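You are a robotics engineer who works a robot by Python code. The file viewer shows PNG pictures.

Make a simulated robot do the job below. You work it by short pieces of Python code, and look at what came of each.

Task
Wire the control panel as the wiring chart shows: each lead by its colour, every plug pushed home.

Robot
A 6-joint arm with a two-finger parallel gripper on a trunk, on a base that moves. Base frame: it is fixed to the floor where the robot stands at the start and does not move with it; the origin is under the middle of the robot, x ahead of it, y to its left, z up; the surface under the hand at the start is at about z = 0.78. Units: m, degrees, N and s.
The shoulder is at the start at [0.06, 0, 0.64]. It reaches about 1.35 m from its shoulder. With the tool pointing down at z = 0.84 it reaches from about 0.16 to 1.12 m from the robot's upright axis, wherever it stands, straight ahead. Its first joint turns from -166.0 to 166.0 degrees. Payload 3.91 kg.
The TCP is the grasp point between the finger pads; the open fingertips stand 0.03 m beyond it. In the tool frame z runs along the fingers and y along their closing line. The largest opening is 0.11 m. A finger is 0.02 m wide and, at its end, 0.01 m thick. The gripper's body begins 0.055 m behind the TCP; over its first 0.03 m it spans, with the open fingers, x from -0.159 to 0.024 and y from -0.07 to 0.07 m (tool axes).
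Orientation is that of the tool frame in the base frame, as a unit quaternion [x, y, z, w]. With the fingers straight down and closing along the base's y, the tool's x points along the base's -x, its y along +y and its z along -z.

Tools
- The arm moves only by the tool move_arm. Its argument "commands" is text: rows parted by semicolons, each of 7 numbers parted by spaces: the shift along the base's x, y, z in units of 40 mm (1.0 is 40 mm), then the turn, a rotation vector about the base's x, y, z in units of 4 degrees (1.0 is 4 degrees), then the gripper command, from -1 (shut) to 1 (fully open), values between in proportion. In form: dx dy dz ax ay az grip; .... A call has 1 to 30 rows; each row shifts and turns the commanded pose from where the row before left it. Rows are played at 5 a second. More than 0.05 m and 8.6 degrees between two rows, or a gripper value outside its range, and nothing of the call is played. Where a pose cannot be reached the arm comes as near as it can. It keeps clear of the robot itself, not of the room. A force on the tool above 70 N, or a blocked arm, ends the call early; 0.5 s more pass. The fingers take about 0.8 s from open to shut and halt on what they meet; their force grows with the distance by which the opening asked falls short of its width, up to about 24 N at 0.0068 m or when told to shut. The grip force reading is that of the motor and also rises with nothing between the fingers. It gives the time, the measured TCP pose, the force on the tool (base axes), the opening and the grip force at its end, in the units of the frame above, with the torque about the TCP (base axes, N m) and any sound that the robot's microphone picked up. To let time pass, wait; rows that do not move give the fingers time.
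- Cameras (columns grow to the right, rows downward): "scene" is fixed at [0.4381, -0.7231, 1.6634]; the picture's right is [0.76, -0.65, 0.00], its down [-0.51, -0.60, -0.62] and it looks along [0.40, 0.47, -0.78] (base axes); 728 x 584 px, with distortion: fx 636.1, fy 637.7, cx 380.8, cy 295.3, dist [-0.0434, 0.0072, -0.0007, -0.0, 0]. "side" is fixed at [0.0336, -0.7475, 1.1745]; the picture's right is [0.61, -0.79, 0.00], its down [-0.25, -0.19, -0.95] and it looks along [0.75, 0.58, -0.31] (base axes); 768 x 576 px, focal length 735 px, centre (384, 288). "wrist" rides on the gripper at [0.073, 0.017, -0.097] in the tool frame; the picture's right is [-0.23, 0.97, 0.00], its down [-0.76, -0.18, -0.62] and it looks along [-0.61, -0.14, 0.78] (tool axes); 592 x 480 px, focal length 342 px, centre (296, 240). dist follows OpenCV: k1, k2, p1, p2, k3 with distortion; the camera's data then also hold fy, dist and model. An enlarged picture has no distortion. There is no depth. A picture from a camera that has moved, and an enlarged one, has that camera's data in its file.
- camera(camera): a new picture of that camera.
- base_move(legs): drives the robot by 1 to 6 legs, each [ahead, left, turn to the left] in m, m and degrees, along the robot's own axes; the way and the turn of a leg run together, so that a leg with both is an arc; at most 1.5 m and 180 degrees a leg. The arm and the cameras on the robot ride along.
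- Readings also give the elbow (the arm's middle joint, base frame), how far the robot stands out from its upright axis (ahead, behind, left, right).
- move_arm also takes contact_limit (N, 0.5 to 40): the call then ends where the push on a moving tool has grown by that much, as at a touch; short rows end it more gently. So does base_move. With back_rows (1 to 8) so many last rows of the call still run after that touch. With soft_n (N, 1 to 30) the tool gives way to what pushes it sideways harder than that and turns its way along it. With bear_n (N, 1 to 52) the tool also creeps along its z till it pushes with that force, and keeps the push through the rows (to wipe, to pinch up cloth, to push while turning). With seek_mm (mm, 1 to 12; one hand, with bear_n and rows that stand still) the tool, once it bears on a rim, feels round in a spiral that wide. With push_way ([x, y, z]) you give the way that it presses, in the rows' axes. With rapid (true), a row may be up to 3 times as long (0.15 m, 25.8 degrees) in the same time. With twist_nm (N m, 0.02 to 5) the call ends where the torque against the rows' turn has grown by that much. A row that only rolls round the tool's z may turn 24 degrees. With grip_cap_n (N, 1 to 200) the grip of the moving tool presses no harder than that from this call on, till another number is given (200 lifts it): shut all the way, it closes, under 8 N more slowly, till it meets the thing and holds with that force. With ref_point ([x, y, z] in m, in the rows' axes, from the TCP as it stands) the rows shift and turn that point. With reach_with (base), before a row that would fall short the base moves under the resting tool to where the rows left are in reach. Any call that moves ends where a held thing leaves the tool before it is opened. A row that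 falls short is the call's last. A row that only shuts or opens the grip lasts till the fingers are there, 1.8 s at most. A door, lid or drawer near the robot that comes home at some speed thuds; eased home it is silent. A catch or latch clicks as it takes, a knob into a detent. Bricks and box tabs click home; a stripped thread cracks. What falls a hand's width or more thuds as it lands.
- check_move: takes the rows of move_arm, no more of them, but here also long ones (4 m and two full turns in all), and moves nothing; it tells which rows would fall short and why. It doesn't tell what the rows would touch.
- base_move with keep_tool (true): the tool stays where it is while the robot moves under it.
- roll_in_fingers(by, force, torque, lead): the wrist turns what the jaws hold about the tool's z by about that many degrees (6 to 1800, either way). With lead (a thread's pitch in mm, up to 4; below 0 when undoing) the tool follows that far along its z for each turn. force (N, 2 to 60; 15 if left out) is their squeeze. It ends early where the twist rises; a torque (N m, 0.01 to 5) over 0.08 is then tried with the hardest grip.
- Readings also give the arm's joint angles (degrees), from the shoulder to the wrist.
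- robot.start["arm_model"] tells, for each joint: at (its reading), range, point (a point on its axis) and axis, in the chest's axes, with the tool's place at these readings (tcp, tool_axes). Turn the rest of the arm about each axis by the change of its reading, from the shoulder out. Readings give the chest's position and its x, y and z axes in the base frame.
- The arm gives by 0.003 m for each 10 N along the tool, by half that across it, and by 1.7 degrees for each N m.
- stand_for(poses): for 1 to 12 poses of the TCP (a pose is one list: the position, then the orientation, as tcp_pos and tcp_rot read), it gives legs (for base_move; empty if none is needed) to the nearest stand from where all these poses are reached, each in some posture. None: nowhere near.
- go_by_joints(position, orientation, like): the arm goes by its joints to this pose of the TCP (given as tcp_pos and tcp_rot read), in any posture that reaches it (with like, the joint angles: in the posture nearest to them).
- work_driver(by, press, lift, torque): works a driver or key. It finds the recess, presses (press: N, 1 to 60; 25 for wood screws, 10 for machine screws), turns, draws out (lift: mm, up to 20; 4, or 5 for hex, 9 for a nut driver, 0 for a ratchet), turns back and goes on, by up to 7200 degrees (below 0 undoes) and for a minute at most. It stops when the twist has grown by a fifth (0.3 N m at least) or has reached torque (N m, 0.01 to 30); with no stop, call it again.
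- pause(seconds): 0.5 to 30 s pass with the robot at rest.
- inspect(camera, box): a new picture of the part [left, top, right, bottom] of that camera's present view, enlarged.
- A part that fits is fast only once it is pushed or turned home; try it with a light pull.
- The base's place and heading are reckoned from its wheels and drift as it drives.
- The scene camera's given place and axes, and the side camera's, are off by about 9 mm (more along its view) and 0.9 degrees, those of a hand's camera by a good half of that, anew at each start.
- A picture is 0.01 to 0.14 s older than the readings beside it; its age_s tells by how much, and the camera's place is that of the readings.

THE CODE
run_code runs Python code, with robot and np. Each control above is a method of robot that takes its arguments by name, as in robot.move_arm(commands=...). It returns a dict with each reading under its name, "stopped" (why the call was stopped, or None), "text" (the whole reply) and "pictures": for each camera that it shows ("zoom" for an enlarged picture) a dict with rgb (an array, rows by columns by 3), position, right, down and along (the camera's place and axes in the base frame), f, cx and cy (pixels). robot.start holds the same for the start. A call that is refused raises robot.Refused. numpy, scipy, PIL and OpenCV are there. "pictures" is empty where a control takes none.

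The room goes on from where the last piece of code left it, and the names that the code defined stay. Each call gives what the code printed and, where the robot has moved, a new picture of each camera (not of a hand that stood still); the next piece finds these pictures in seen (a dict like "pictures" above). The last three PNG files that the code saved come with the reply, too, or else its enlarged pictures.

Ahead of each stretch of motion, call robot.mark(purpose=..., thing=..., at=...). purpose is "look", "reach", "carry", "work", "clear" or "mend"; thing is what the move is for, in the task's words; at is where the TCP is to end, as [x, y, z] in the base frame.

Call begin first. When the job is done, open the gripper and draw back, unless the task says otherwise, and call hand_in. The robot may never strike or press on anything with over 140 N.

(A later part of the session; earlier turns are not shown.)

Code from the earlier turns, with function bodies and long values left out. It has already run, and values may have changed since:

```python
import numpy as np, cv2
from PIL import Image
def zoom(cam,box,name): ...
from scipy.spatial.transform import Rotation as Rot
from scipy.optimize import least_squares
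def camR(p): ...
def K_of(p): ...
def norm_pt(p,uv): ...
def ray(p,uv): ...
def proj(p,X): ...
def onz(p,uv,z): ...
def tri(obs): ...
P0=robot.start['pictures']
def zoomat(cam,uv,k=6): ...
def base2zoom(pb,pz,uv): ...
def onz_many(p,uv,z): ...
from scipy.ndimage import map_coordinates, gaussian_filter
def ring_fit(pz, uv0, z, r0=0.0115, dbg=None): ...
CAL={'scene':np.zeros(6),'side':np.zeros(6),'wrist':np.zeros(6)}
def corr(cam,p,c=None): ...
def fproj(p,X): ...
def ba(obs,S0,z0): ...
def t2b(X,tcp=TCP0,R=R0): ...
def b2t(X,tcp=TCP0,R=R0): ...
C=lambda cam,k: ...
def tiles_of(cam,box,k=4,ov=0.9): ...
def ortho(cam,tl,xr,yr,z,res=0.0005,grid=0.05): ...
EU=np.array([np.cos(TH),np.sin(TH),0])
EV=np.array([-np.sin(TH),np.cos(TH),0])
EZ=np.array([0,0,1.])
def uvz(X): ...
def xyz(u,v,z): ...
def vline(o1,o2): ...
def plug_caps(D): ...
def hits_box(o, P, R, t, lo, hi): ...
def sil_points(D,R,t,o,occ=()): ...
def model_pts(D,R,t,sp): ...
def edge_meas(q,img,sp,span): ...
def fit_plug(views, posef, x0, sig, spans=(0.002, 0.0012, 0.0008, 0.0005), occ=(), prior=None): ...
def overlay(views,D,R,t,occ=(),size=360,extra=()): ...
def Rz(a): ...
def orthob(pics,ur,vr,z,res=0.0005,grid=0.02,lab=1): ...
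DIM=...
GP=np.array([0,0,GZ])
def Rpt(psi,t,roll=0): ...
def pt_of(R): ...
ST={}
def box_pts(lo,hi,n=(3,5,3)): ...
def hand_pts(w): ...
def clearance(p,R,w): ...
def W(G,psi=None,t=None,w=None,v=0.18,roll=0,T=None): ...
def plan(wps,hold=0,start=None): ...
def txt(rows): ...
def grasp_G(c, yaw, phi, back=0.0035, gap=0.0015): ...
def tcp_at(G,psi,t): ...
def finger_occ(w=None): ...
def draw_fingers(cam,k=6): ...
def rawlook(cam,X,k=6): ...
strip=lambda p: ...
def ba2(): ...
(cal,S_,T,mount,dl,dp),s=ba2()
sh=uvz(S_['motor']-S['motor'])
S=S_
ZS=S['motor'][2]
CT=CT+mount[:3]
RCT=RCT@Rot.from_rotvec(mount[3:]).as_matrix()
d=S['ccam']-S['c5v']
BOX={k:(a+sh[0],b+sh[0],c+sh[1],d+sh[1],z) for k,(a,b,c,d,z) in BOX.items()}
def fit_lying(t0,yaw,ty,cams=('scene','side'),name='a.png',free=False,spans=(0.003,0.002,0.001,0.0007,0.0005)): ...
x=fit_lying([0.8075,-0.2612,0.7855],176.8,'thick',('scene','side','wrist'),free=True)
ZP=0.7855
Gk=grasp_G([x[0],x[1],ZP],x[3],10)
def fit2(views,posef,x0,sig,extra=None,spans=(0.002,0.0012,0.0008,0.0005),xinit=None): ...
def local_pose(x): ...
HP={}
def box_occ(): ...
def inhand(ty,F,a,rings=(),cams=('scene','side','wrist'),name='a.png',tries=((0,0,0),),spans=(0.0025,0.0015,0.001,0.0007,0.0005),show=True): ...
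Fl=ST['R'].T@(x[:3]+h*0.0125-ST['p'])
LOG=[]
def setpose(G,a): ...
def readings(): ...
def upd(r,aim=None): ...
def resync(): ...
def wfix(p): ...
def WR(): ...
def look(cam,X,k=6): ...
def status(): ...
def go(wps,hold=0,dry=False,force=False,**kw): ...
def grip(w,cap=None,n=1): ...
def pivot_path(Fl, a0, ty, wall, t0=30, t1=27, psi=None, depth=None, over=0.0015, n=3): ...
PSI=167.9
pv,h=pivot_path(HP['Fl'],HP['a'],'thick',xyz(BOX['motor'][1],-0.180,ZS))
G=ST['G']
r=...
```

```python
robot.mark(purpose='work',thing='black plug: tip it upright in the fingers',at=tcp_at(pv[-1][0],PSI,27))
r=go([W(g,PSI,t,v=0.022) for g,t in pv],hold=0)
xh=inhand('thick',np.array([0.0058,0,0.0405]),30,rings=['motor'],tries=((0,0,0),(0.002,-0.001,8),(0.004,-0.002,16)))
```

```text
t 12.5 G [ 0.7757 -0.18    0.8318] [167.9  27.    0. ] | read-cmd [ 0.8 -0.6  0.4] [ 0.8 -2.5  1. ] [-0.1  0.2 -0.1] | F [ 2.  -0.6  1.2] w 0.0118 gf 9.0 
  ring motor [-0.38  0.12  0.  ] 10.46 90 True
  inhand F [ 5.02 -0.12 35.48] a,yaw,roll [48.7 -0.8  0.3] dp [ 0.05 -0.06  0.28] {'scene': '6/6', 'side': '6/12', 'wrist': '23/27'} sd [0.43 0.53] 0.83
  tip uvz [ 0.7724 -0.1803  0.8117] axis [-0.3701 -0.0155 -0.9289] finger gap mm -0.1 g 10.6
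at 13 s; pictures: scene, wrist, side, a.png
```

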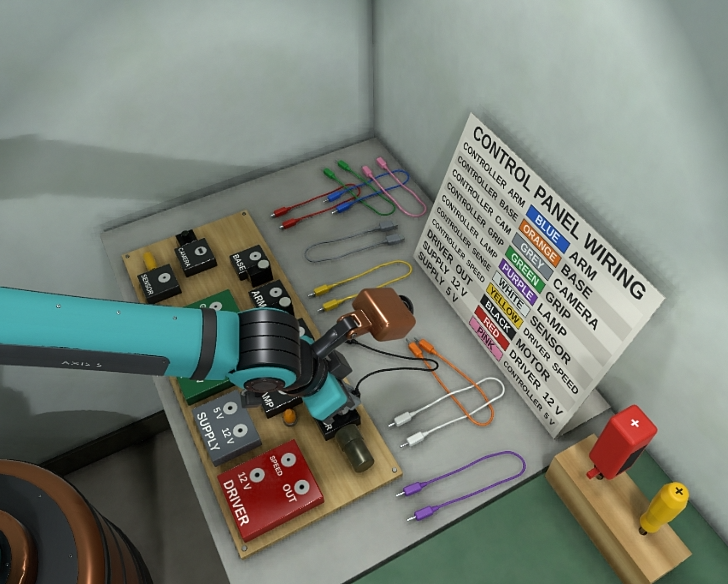

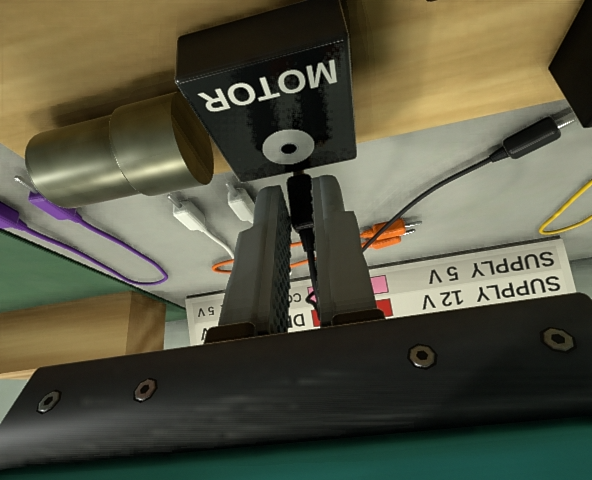

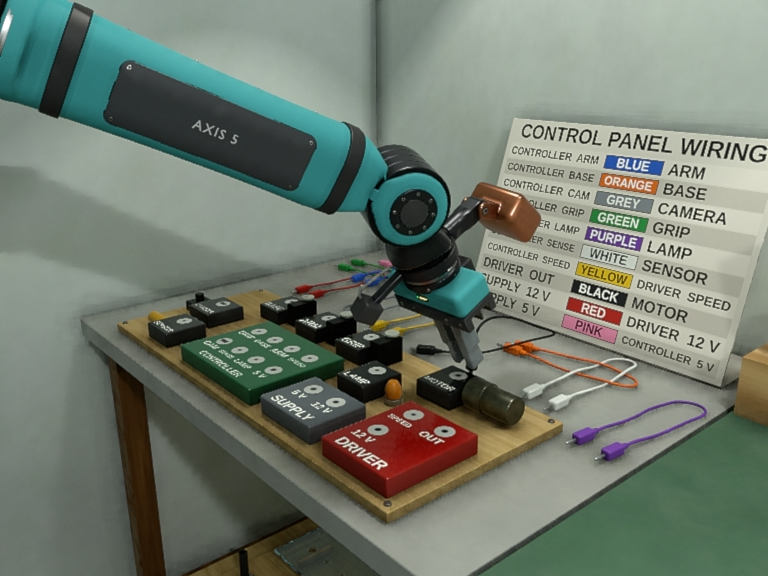

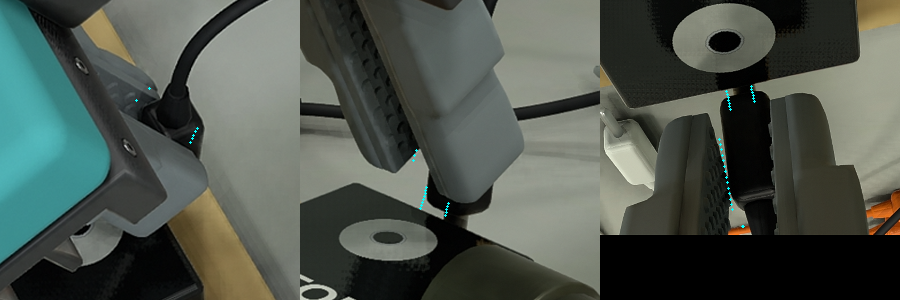

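```python
def crop(v,X,half=0.03,size=480):
    c=fproj(v,X); k=v['f']/np.linalg.norm(X-v['position']); s=size/2/(half*k)
    A=np.array([[s,0,size/2-s*(c[0]-0.5)],[0,s,size/2-s*(c[1]-0.5)]])
    im=cv2.warpAffine(v['rgb'],A,(size,size),flags=cv2.INTER_CUBIC)
    return (255*(im/255.)**0.65).astype(np.uint8)
def show3(X,half=0.03,size=480,name='a.png',cams=('scene','side','wrist')):
    vs=[look(c,X,6 if c!='wrist' else 3) for c in cams]
    Image.fromarray(np.hstack([crop(v,X,half,size) for v in vs])).save(name); return vs
vs=show3(ST['G'],0.028,520,'b.png')
xh=inhand('thick',np.array([0.001,0,0.037]),28,rings=['motor'],tries=((0,0,0),(-0.002,0.001,-5),(0.002,-0.001,5),(0,-0.002,0),(0,0.002,0)))
```

```text
ring motor [-0.38  0.12  0.  ] 10.47 90 True
  inhand F [ 2.25  0.79 34.62] a,yaw,roll [37.6  0.   0.1] dp [-0.16 -0.03  0.47] {'scene': '5/8', 'side': '10/13', 'wrist': '29/31'} sd [0.29 0.59] 0.65
  tip uvz [ 0.776  -0.1792  0.8134] axis [-0.1838  0.0001 -0.983 ] finger gap mm -1.1 g 8.8
at 13 s; pictures: b.png, a.png
```

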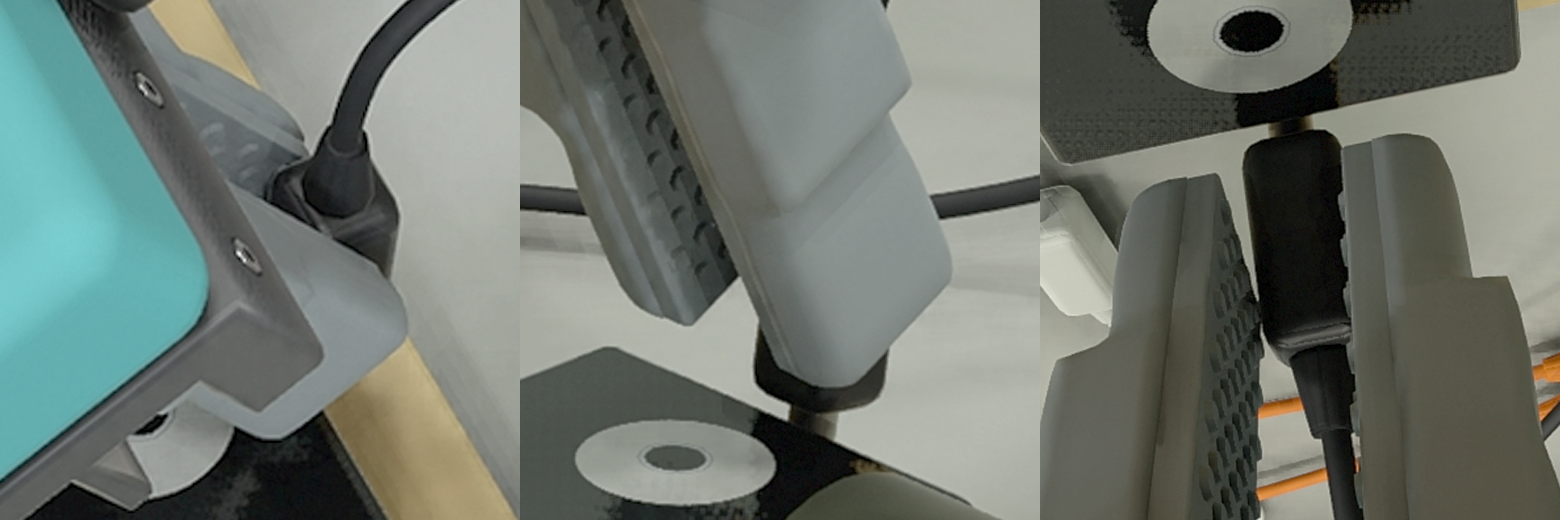

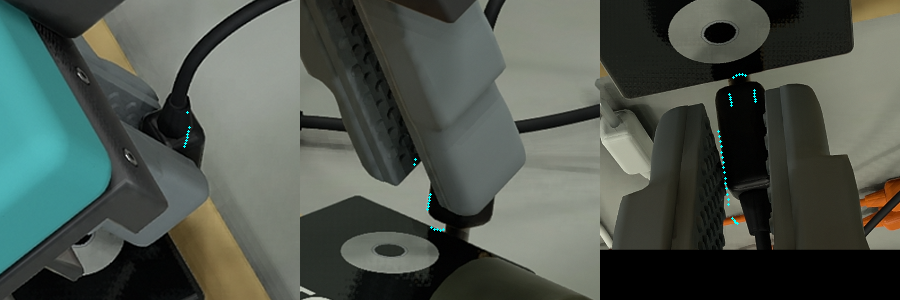

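```python
import time
_sil0=sil_points
def rel_r(s): return 0.0037+(0.0024-0.0037)*s
def sil_points(D,R,t,o,occ=()):
    out=_sil0(D,R,t,o,occ); e=R[:,0]; ex=[]
    for s in np.linspace(0.15,0.9,7):
        A=t-e*(D['hl']+0.010*s); w=A-o; w=w-(w@e)*e; w/=np.linalg.norm(w); n=np.cross(e,w)
        for N in (n,-n): ex.append(('r',0,0,s,N,A+rel_r(s)*N))
    P=np.array([q[5] for q in ex]); h=np.array([D['hl'],D['hw'],D['hh']])
    keep=~hits_box(o,o+(P-o)*1.2,R,t,-h,h)
    for Rb,tb,lo,hi in occ: keep&=~hits_box(o,P,Rb,tb,lo,hi)
    return out+[q for q,k in zip(ex,keep) if k]
def model_pts(D,R,t,sp):
    c,_=plug_caps(D); X=[];r=[]
    for ty,i,j,s,N,_ in sp:
        if ty=='b': X.append(c[i]+s*(c[j]-c[i])); r.append(D['rr'])
        elif ty=='r': X.append(np.array([-D['hl']-0.010*s,0,0])); r.append(rel_r(s))
        else: X.append(np.array([D['hl']+s*(D['lp']-D['rp']),0,0])); r.append(D['rp'])
    return np.array(X)@R.T+t+np.array(r)[:,None]*np.array([q[4] for q in sp])
def feat(v,smm=0.0003,X=None):
    k=v['f']/np.linalg.norm(X-v['position']); I=np.sqrt(v['rgb'].astype(np.float32)*255)
    I=np.concatenate([I*0.5,(I-I.mean(-1,keepdims=True))*1.5],-1); return gaussian_filter(I,(smm*k,smm*k,0))
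def edge_score(v,Fimg,P,N,d=0.0006):
    H,W_=Fimg.shape[:2]
    a=np.round(fproj(v,P+N*d)-0.5).astype(int); b=np.round(fproj(v,P-N*d)-0.5).astype(int)
    g=lambda u:Fimg[np.clip(u[...,1],0,H-1),np.clip(u[...,0],0,W_-1)]
    return np.linalg.norm(g(a)-g(b),axis=-1)
def coarse_inhand(ty,F,a,vs,span=0.006,aspan=16):
    D=DIM[ty]; R,p=ST['R'],ST['p']; occ=finger_occ()+box_occ(); res=[]
    fe=[feat(v,X=p+R@F) for v in vs]; g=np.arange(-span,span+1e-6,0.0007)
    sh=np.array([[dx,0,dz] for dx in g for dz in g])
    for aa in np.arange(a-aspan,a+aspan+0.1,2.5):
        Rl,Fl=local_pose([F[0],0,F[2],aa,0,0]); sc_=np.zeros(len(sh))
        for v,Fi in zip(vs,fe):
            sp=sil_points(D,R@Rl,p+R@(Fl-Rl[:,0]*D['hl']),v['position'])
            P=np.array([q[5] for q in sp])[None]+(sh@R.T)[:,None]; N=np.array([q[4] for q in sp])[None]
            vis=np.ones(P.shape[0]*P.shape[1],bool)
            for Rb,tb,lo,hi in occ:
                if np.linalg.norm(np.clip((p-tb)@Rb,lo,hi)-(p-tb)@Rb)<0.15: vis&=~hits_box(v['position'],P.reshape(-1,3),Rb,tb,lo,hi)
            sc_+=((np.minimum(edge_score(v,Fi,P,N),45)/45-0.4)*vis.reshape(P.shape[:2])).sum(1)
        j=sc_.argmax(); res.append((sc_[j],sh[j][0],sh[j][2],aa-a))
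    res.sort(reverse=True); return res
def measure(ty,F,a,rings=(),span=0.006,aspan=15,cams=('scene','side','wrist'),name='a.png'):
    F=np.array(F,float); vs=[look(c,ST['p']+ST['R']@F,6 if c!='wrist' else 3.5) for c in cams]
    res=coarse_inhand(ty,F,a,vs,span,aspan); s_,dx,dz,da=res[0]
    print('  coarse',[(round(r[0],1),round((F[0]+r[1])*1e3,1),round((F[2]+r[2])*1e3,1),round(float(a+r[3]),1)) for r in res[:3]].__repr__().replace('np.float64',''))
    return inhand(ty,F+[dx,0,dz],a+da,rings,cams,name,spans=(0.0012,0.0008,0.0006,0.0005))
t_=time.time(); xh=measure('thick',[0.001,0,0.038],27,['motor']); print(time.time()-t_)
```

```text
  coarse [((27.0), (2.7), (43.9), 34.5), ((26.8), (2.7), (43.2), 37.0), ((26.7), (2.0), (43.9), 32.0)]
  ring motor [-0.38  0.12  0.  ] 10.46 90 True
  inhand F [ 2.85  0.09 44.14] a,yaw,roll [34.4  0.1  0.5] dp [ 0.1  -0.07  0.23] {'scene': '9/9', 'side': '12/12', 'wrist': '24/24'} sd [0.32 0.57] 0.58
  tip uvz [ 0.7806 -0.18    0.8044] axis [-0.1287  0.0012 -0.9917] finger gap mm 7.6 g 17.2
10.449990510940552
at 13 s; pictures: a.png
```

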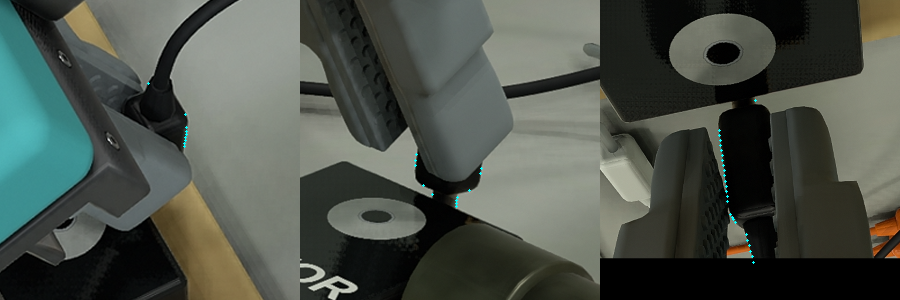

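```python
def over(n,h,psi=None,Fl=None,a=None,ty=None,dxy=(0,0,0)):
    # grip point that puts the pin's tip h above socket n with the plug upright
    psi=PSI if psi is None else psi; Fl=HP['Fl'] if Fl is None else Fl; a=HP['a'] if a is None else a; ty=HP['ty'] if ty is None else ty
    R=Rpt(psi,a); return S[n]+EZ*(h+DIM[ty]['lp'])-R@(Fl-GP)+np.array(dxy)
Gt=over('motor',0.003); G=ST['G']; print(uvz(G),uvz(Gt))
robot.mark(purpose='carry',thing='black plug to MOTOR',at=tcp_at(Gt,PSI,HP['a']))
r=go([W(np.r_[(G+EU*0.001)[:2],Gt[2]],PSI,HP['a']-2,v=0.04),W(Gt,PSI,HP['a'],v=0.05)],grip_cap_n=200)
xh=measure('thick',HP['Fl'],HP['a'],['motor'],span=0.003,aspan=7.5)
print('tip-socket',np.round(uvz(HP['tipw']-S['motor'])*1000,2))
```

```text
[ 0.7757 -0.18    0.8318] [ 0.7517 -0.1805  0.843 ]
t 14.2 G [ 0.7517 -0.1805  0.843 ] [167.9  34.4   0. ] | read-cmd [ 0.7 -2.4  0.7] [ 0.2 -2.9 -0.4] [-0.1 -0.5 -0.1] | F [-0.1 -0.4  0.7] w 0.011 gf 23.8 
  coarse [((21.6), (2.7), (45.3), 34.4), ((21.2), (2.7), (44.6), 36.9), ((20.2), (3.4), (45.3), 31.9)]
  ring motor [-0.03  0.22  0.  ] 10.6 83 True
  inhand F [ 2.99 -0.02 44.93] a,yaw,roll [35.8  0.3  0.3] dp [-0.03 -0.2   0.03] {'scene': '17/17', 'side': '18/20', 'wrist': '24/25'} sd [0.28 0.6 ] 0.41
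  tip uvz [ 0.7601 -0.1806  0.8155] axis [-0.0252  0.0059 -0.9997] finger gap mm 8.0 g 17.7
tip-socket [ 0.06 -0.25  2.3 ]
at 14 s; pictures: scene, wrist, side, a.png
```

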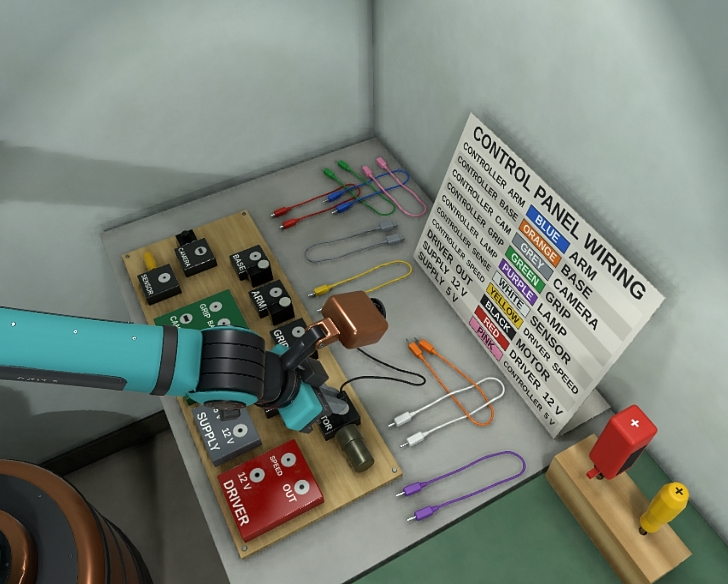

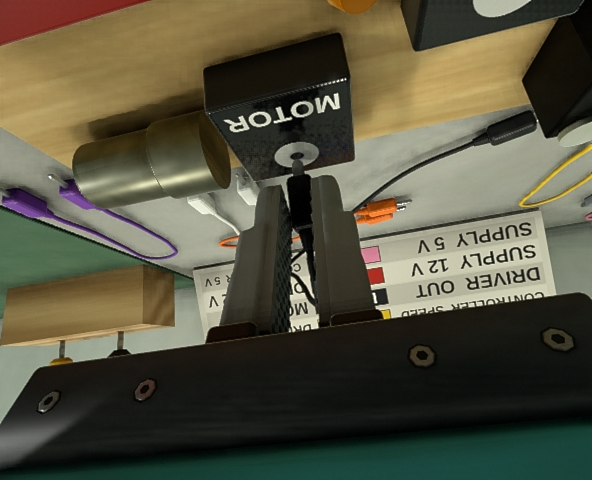

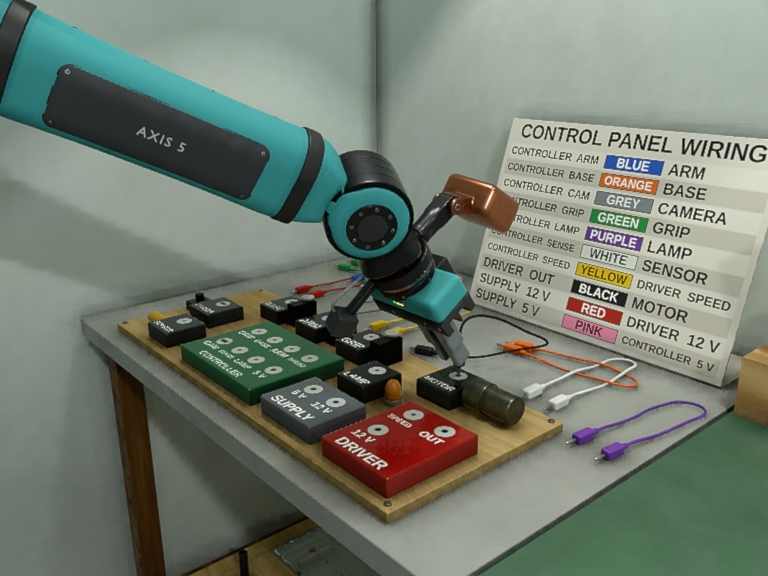

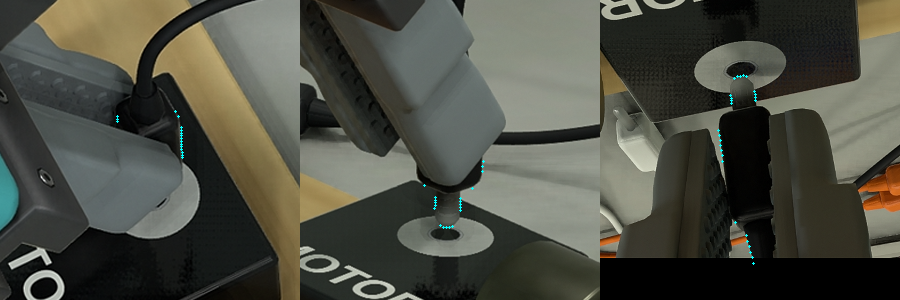

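```python
e=S['motor']-HP['tipw']; Gh=ST['G']+e-EZ*0.0096
robot.mark(purpose='work',thing='black plug into MOTOR',at=tcp_at(Gh,PSI,ST['a'][1]))
r=go([W(ST['G']+e*[1,1,0.6],v=0.012),W(Gh-EZ*0.001,v=0.012)],hold=3)
print(r['text'])
vs=show3(S['motor']+EZ*0.008,0.022,400,'a.png')
```

```text
t 16.5 G [ 0.7516 -0.1802  0.8301] [167.9  34.4   0. ] | read-cmd [-0.2 -0.4  5.8] [ 0.6 -1.7  5.9] [-0.1  0.4 -0. ] | F [-0.5  0.6 10.1] w 0.011 gf 24.1 
time_s: 16.5
tcp_pos: [0.6821, -0.335, 0.8567]
tcp_rot: [0.102, 0.949, -0.032, 0.298]
wrist_force: [0.0, 0.8, 10.6]
mean force: [-0.33, 0.66, 10.12]
wrist_torque: [-0.02, -0.2, 0.02]
grip_width: 0.011
grip_force: 24.1
joint angles: [31.5, 3.4, 0.0, 113.0, 21.1, 31.8, -34.1]
elbow: [0.1294, -0.0422, 1.2305]
joints allow a turn about the tool's z of: [200.0, -140.0]
robot x, y, heading: [0.0038, -0.0023, 0.1]
stands out: [0.776, 0.305, 0.305, 0.388]
chest position: [0.0611, -0.0011, 0.6388]
chest axes: [[1.0, 0.0, -0.0023], [0.0, 1.0, 0.0009], [0.0023, -0.0009, 1.0]]
at 17 s; pictures: scene, wrist, side, a.png
```

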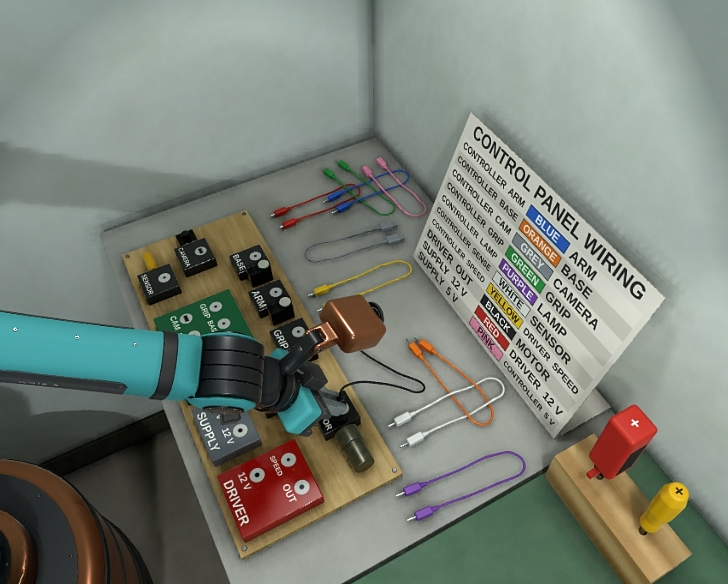

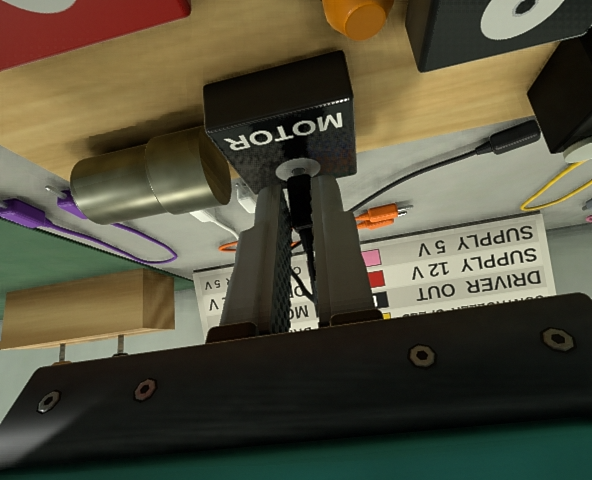

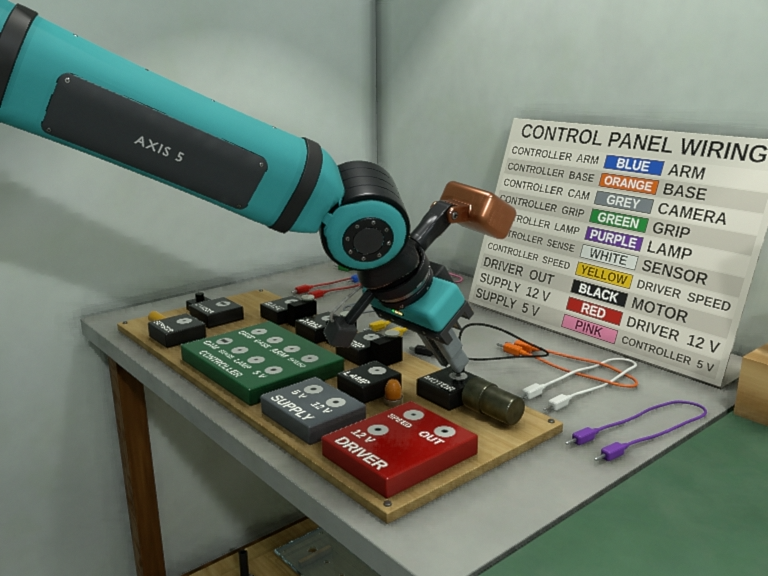

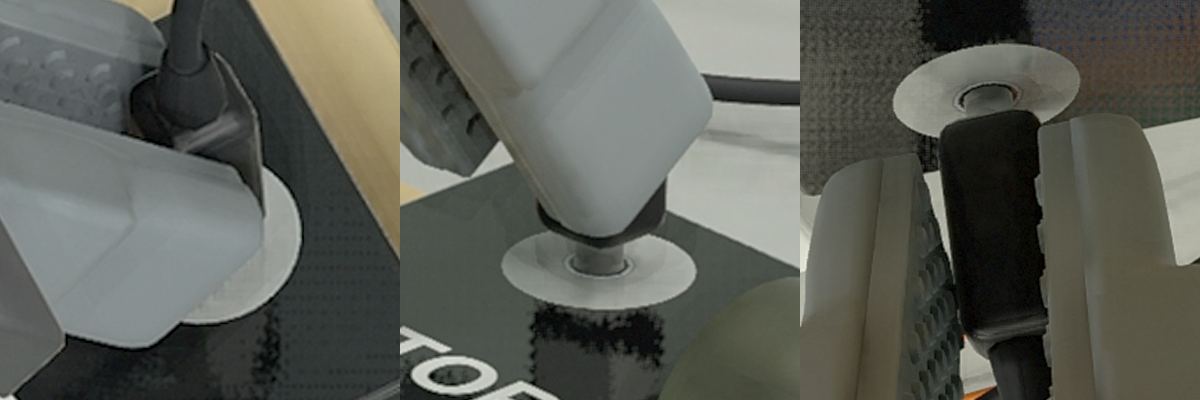

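```python
r=go([W(ST['G']-EZ*0.005,v=0.01)],hold=3)
print(r['text'].split('joint angles')[0])
vs=show3(S['motor']+EZ*0.008,0.022,400,'a.png')
```

```text
t 18.0 G [ 0.7516 -0.1802  0.8251] [167.9  34.4   0. ] | read-cmd [ 0.9 -1.1  4.5] [ 0.6 -2.2  7. ] [-0.1  0.5 -0. ] | F [ 0.3  0.5 13.2] w 0.011 gf 24.0 
    heard: snap
time_s: 18.0
tcp_pos: [0.682, -0.3354, 0.8528]
tcp_rot: [0.102, 0.948, -0.032, 0.298]
wrist_force: [-0.5, 1.6, 13.3]
mean force: [0.38, 0.4, 13.15]
wrist_torque: [-0.04, -0.27, 0.01]
grip_width: 0.011
grip_force: 24.0
at 18 s; pictures: scene, wrist, side, a.png
```

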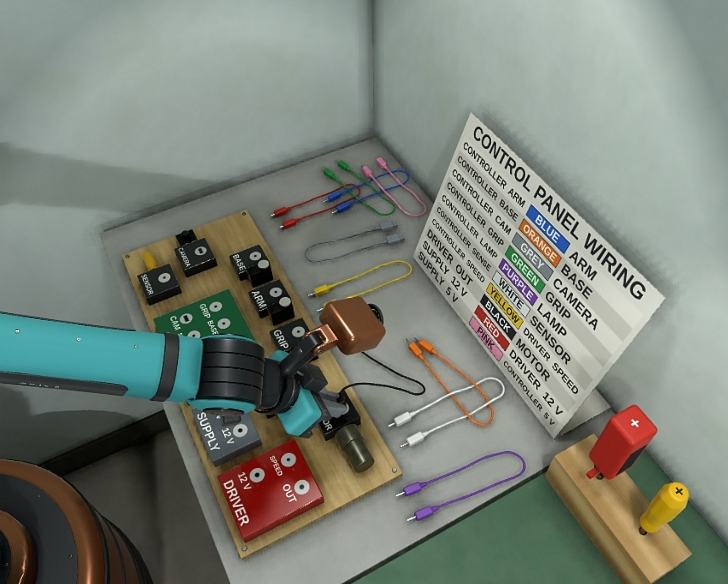

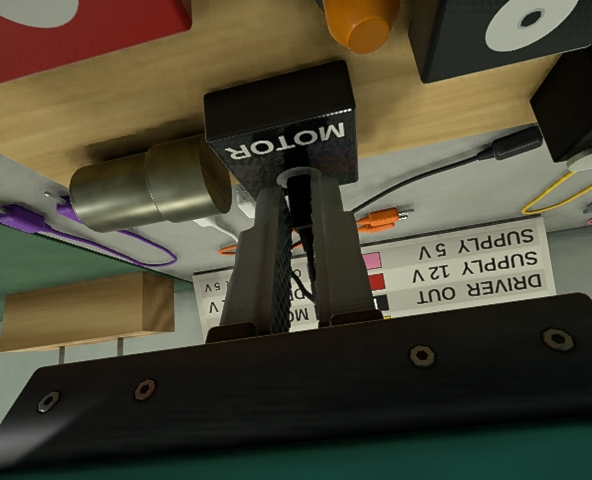

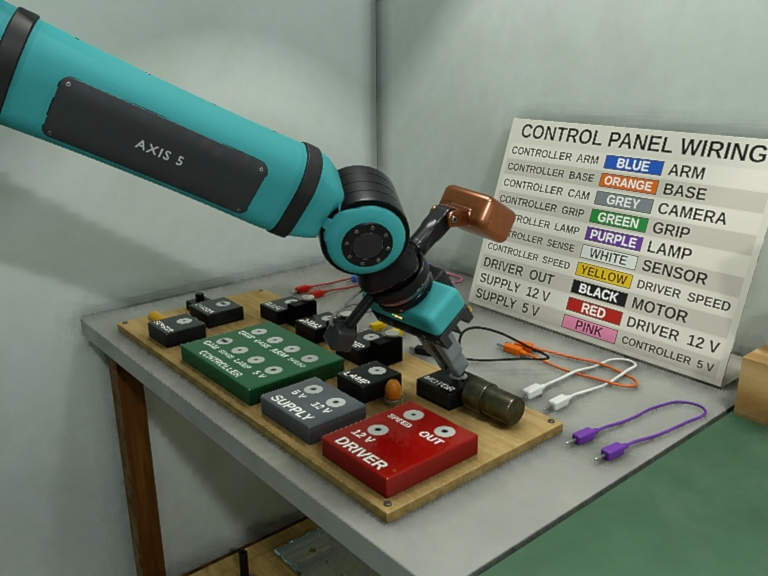

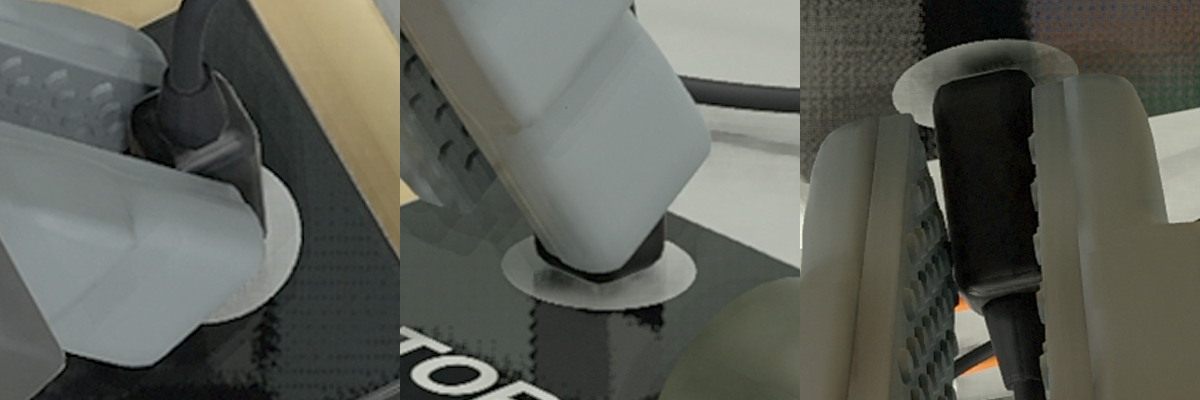

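```python
r=go([W(Gh+EZ*0.0015,v=0.02)],hold=3)
xh=inhand('thick',HP['Fl'],HP['a'],[],spans=(0.0012,0.0008,0.0006,0.0005))
print('face-socket',np.round(uvz(HP['Fw']-S['motor'])*1000,2))
```

```text
t 19.3 G [ 0.7516 -0.1802  0.8326] [167.9  34.4   0. ] | read-cmd [-0.6 -0.8 -1.7] [ 0.  -2.6 -1. ] [-0.1 -0.2 -0.1] | F [-0.2  0.8 -3.2] w 0.011 gf 23.7 
  inhand F [ 3.46  0.12 45.6 ] a,yaw,roll [35.9  0.8  0.4] dp [-0.13  0.22 -0.24] {'scene': '16/16', 'side': '4/5', 'wrist': '14/14'} sd [0.63 0.72] 0.83
  tip uvz [ 0.7599 -0.1797  0.804 ] axis [-0.0262  0.014  -0.9996] finger gap mm 8.8 g 18.6
face-socket [0.13 0.5  0.41]
at 19 s; pictures: scene, wrist, side, a.png
```

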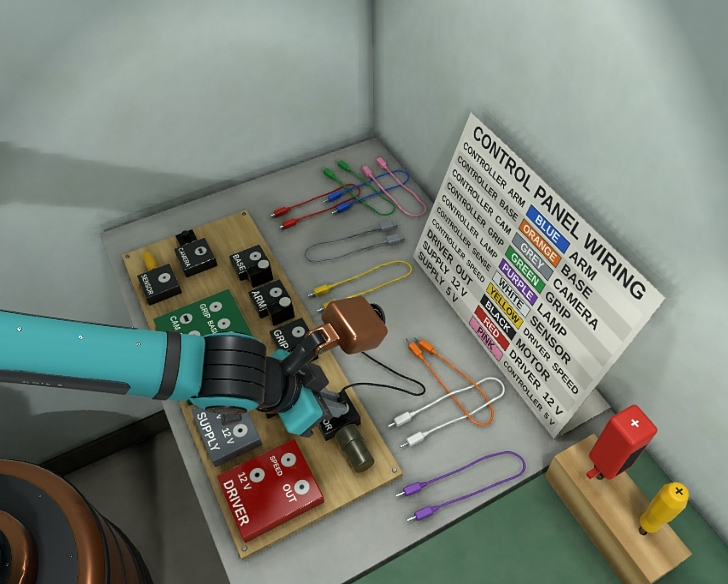

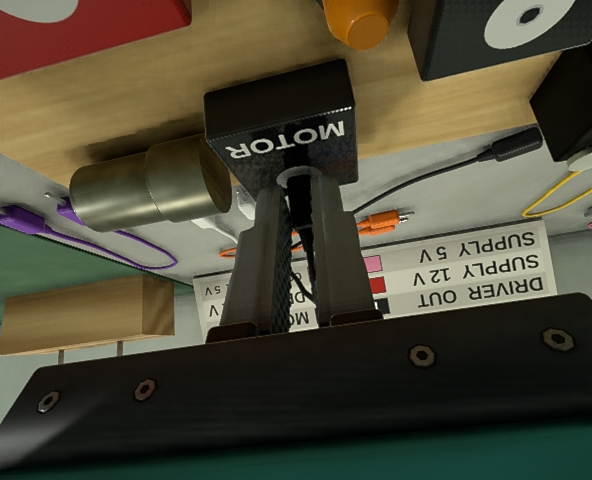

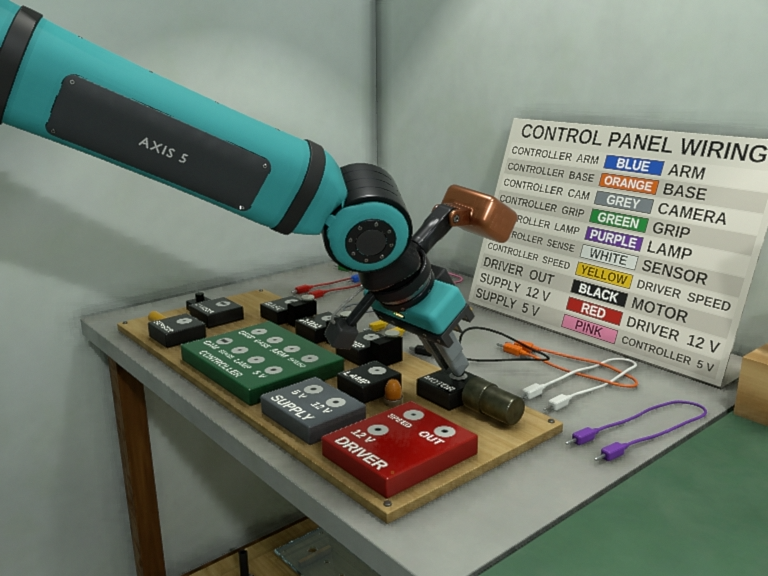

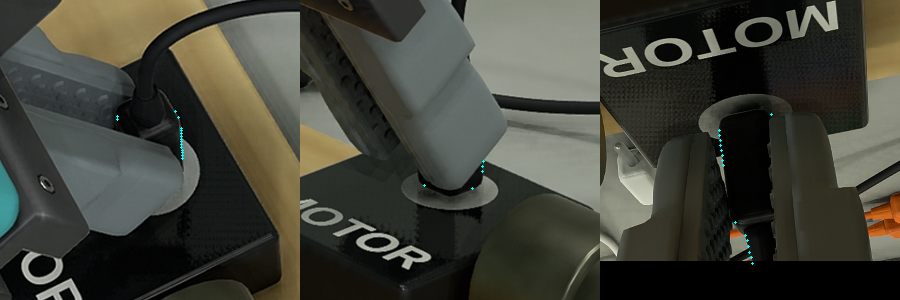

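```python
ZP=0.7853
def cur(cam): return WR() if cam=='wrist' else corr(cam,P0[cam])
def find_lying(c0,yaw,ty,cams=('scene','side','wrist'),span=0.008,aspan=20,name='a.png',free=False,pitch=0):
    D=DIM[ty]; c0=np.array(c0,float); vs=[]
    for c in cams:
        v=look(c,c0,6 if c!='wrist' else 4); v['name']=c; vs.append(v)
    occ=finger_occ()+box_occ(); fe=[feat(v,X=c0) for v in vs]
    g=np.arange(-span,span+1e-6,0.0007); sh=np.array([[dx,dy,0] for dx in g for dy in g]); res=[]
    Rp=lambda x:Rz(x[3])@Rot.from_euler('xy',[x[5],x[4]],degrees=True).as_matrix()
    for aa in np.arange(yaw-aspan,yaw+aspan+.1,2.5):
        sc_=np.zeros(len(sh))
        for v,Fi in zip(vs,fe):
            sp=sil_points(D,Rp([0,0,0,aa,pitch,0]),c0,v['position'],occ)
            if len(sp)<2: continue
            P=np.array([q[5] for q in sp])[None]+sh[:,None]; N=np.array([q[4] for q in sp])[None]
            sc_+=(np.minimum(edge_score(v,Fi,P,N),45)/45-0.2).sum(1)
        j=sc_.argmax(); res.append((sc_[j],j,aa))
    _,j,aa=max(res)
    pf=lambda x,v:(D,Rp(x),x[:3],occ)
    x,info=fit2(vs,pf,np.r_[c0+sh[j],aa,pitch,0],[0.003,0.003,0.003 if free else 0.0001,5]+([8,8] if free else [0.05,0.05]),spans=(0.0015,0.001,0.0007,0.0005))
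    print('plug uvz',uvz(x[:3]),'yaw,pitch,roll',np.round(x[3:],1),info['per'])
    if name: Image.fromarray(np.hstack([overlay([v],*pf(x,v)[:3],occ=occ,size=260) for v in vs])).save(name)
    return x
def from_px(cam,front,rear,z=ZP):
    a,b=onz(cur(cam),front,z),onz(cur(cam),rear,z); d=a-b
    return (a+b)/2,np.degrees(np.arctan2(d[1],d[0]))%360
c0,yaw=from_px('wrist',(538,132),(493,148)); print(uvz(c0),yaw)
xk=find_lying(c0,yaw,'thick',('side','wrist'))
```

```text
[ 0.8221 -0.0534  0.7853] 100.09152960400534
plug uvz [ 0.8269 -0.0509  0.7853] yaw,pitch,roll [106.6  -0.   -0. ] {'side': '32/38', 'wrist': '22/38'}
at 19 s; pictures: a.png
```

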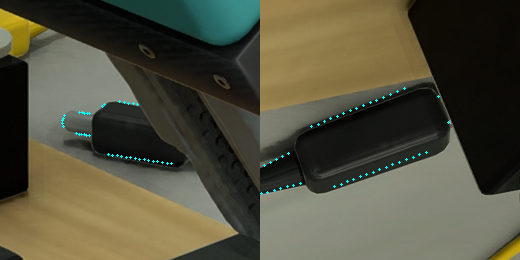

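```python
def release(w=0.024):
    # open while easing the test pull
    r=robot.move_arm(commands='0 0 -0.025 0 0 0 %.4f'%(w/0.055-1)); ST['w']=w
    upd(r,np.r_[ST['G']-EZ*0.001,ST['a']]); status()
def back(d): return ST['G']-ST['R'][:,2]*d
robot.mark(purpose='clear',thing='black plug in MOTOR',at=tcp_at(back(0.035),*ST['a'][:2]))
release()
Gk=grasp_G(xk[:3],xk[3],10,back=0.005,gap=0.0008)
robot.mark(purpose='reach',thing='black lead, second plug',at=tcp_at(Gk,xk[3],-10))
wp=[W(back(0.035),v=0.08),W(xyz(0.755,-0.11,0.885),150,18,0.028),W(Gk+EZ*0.035,xk[3],-10,0.028)]
r=go(wp)
xk=find_lying(xk[:3],xk[3],'thick',span=0.004,aspan=10)
```

```text
t 20.0 G [ 0.7516 -0.1802  0.8316] [167.9  34.4   0. ] | read-cmd [ 0.4 -0.7 -0.1] [ 0.  -1.3  1.1] [-0.1 -0.3 -0.1] | F [-0.3  0.3 -0.3] w 0.024 gf 0.0 
t 24.2 G [ 0.8293 -0.0553  0.8218] [106.6 -10.    0. ] | read-cmd [ 0.1 -0.3  0.1] [-0.2 -2.6  1.1] [0.1 0.1 0.3] | F [-0.1  0.4 -1.2] w 0.0279 gf 0.1 
plug uvz [ 0.8255 -0.0518  0.7855] yaw,pitch,roll [102.  -0.   0.] {'scene': '24/33', 'side': '60/60', 'wrist': '45/66'}
at 24 s; pictures: scene, wrist, side, a.png
```

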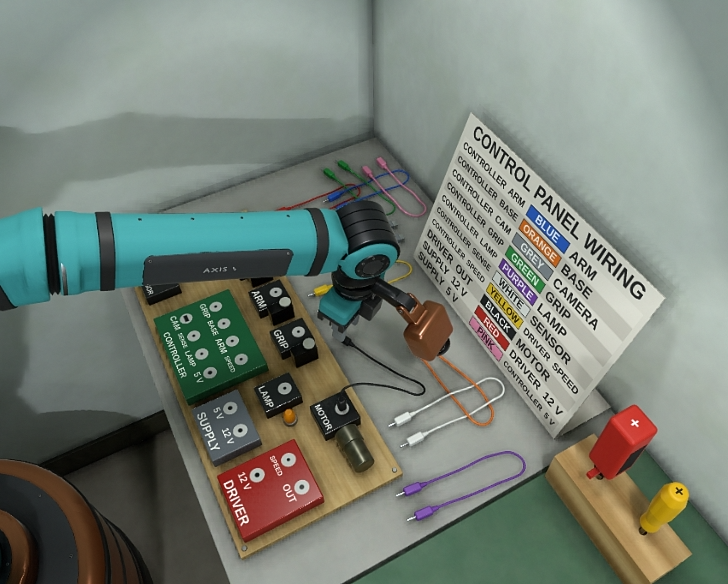

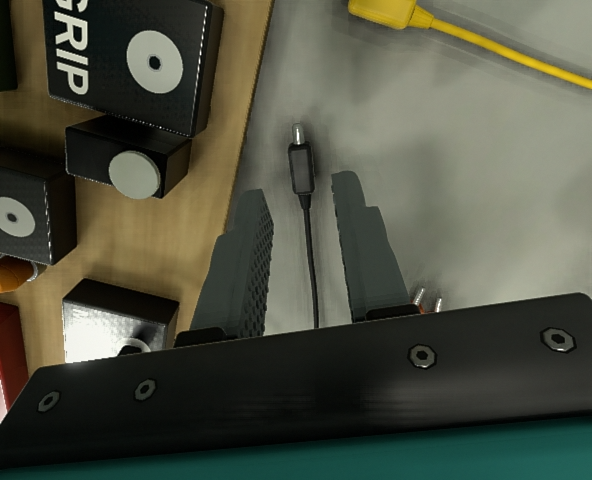

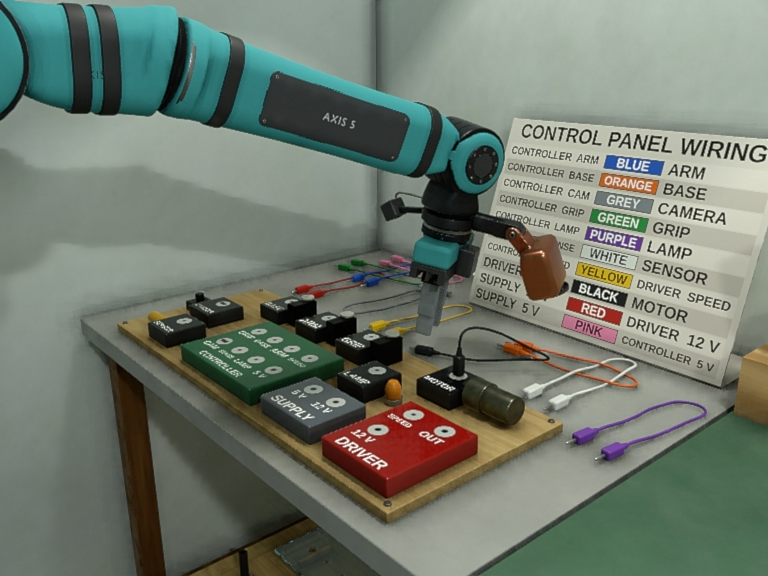

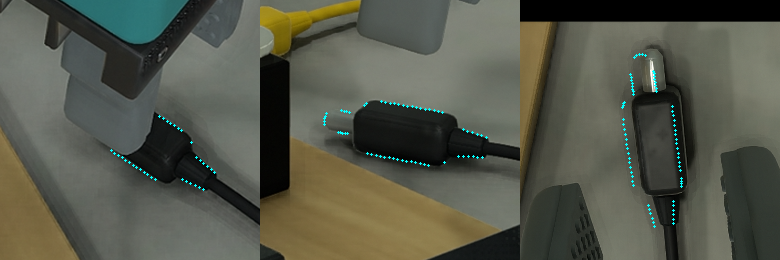

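```python
def ringoff(n,k=4):
    v=look('wrist',S[n],k); u,c,rr,med,kk=ring_fit(v,fproj(v,S[n]),ZS,r0=0.0105); print('  ring',n,np.round(uvz(c-S[n])*1000,2),round(rr*1000,2),kk); return v,u
for n in ('grip','lamp'): ringoff(n)
def draw_fingers(cam,k=6,half=0.03,size=450):
    v=look(cam,ST['G'],k); im=crop(v,ST['G'],half,size); w=ST['r']['grip_width']/2+0.0008
    c=fproj(v,ST['G']); s_=size/2/(half*v['f']/np.linalg.norm(ST['G']-v['position']))
    for s in (1,-1):
        Q=(fproj(v,np.array([[.01,s*w,0],[.01,s*w,.03],[-.01,s*w,.03],[-.01,s*w,0]])@ST['R'].T+ST['p'])-c)*s_+size/2
        cv2.polylines(im,[np.round(Q*16).astype(np.int32)],False,(255,255,0),1,cv2.LINE_AA,4)
    return im
Image.fromarray(np.hstack([draw_fingers('scene'),draw_fingers('side'),draw_fingers('wrist',2.5)])).save('a.png')
for cams in (('scene','side'),('wrist',)):
    xx=find_lying(xk[:3],xk[3],'thick',cams,span=0.004,aspan=10,name=None)
```

```text
ring grip [1.72 1.18 0.  ] 10.45 90
  ring lamp [2.45 2.75 0.  ] 10.42 64
plug uvz [ 0.8257 -0.0513  0.7854] yaw,pitch,roll [101.1  -0.    0. ] {'scene': '32/33', 'side': '59/59'}
plug uvz [ 0.827  -0.0499  0.7855] yaw,pitch,roll [100.5   0.    0. ] {'wrist': '67/71'}
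at 24 s; pictures: a.png
```

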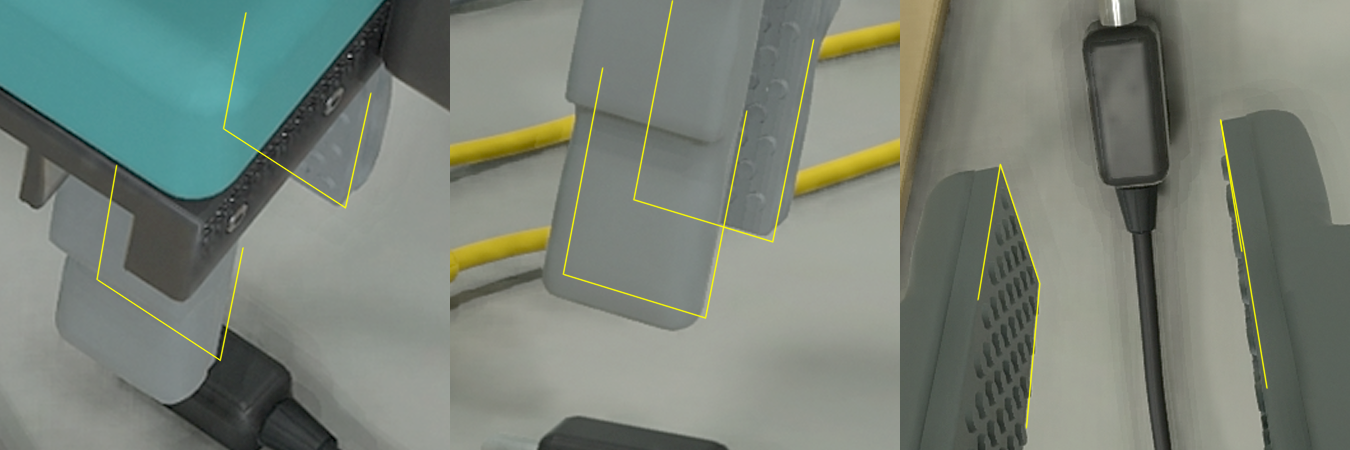

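```python
def take(x,ty,phi,w=0.026,back=0.005,gap=0.0008,cams=('scene','side','wrist'),roll=0):
    Gk=grasp_G(x[:3],x[3],phi,back=back,gap=gap)
    go([W(Gk,x[3]%360,-phi,w,v=0.06,roll=roll)]); grip(0,8)
    Fl=ST['R'].T@(x[:3]+Rz(x[3])[:,0]*0.0125-ST['p']); Fl[1]=0; print('  expected F',np.round(Fl*1000,1))
    return inhand(ty,Fl,90-phi,cams=cams,spans=(0.002,0.0012,0.0008,0.0005))
xk=np.r_[xyz(0.8260,-0.0510,ZP),101.0]
xh=take(xk,'thick',10)
```

```text
t 25.4 G [ 0.828  -0.0556  0.7868] [101. -10.   0.] | read-cmd [-1.2 -2.2 -0.9] [ 0.  -1.   1.4] [-0.2  0.1  0.3] | F [-0.4 -0.7  0.3] w 0.0261 gf 0.1 
t 26.9 G [ 0.828  -0.0556  0.7868] [101. -10.   0.] | read-cmd [ 0.  -1.1  0.3] [-0.5 -2.1  0.5] [-0.2  0.2  0.3] | F [ 0.2 -0.1 -0.2] w 0.0115 gf 8.7 
  expected F [17.   0.  29.7]
  inhand F [17.01  0.04 29.51] a,yaw,roll [80.2  0.3 -0.2] dp [-0.71  0.19 -0.05] {'scene': '13/13', 'side': '26/26', 'wrist': '30/34'} sd [0.27 0.61] 0.23
  tip uvz [ 0.8166 -0.0305  0.7854] axis [-0.3914  0.9202  0.003 ] finger gap mm 6.8 g 17.5
at 27 s; pictures: scene, wrist, side, a.png
```

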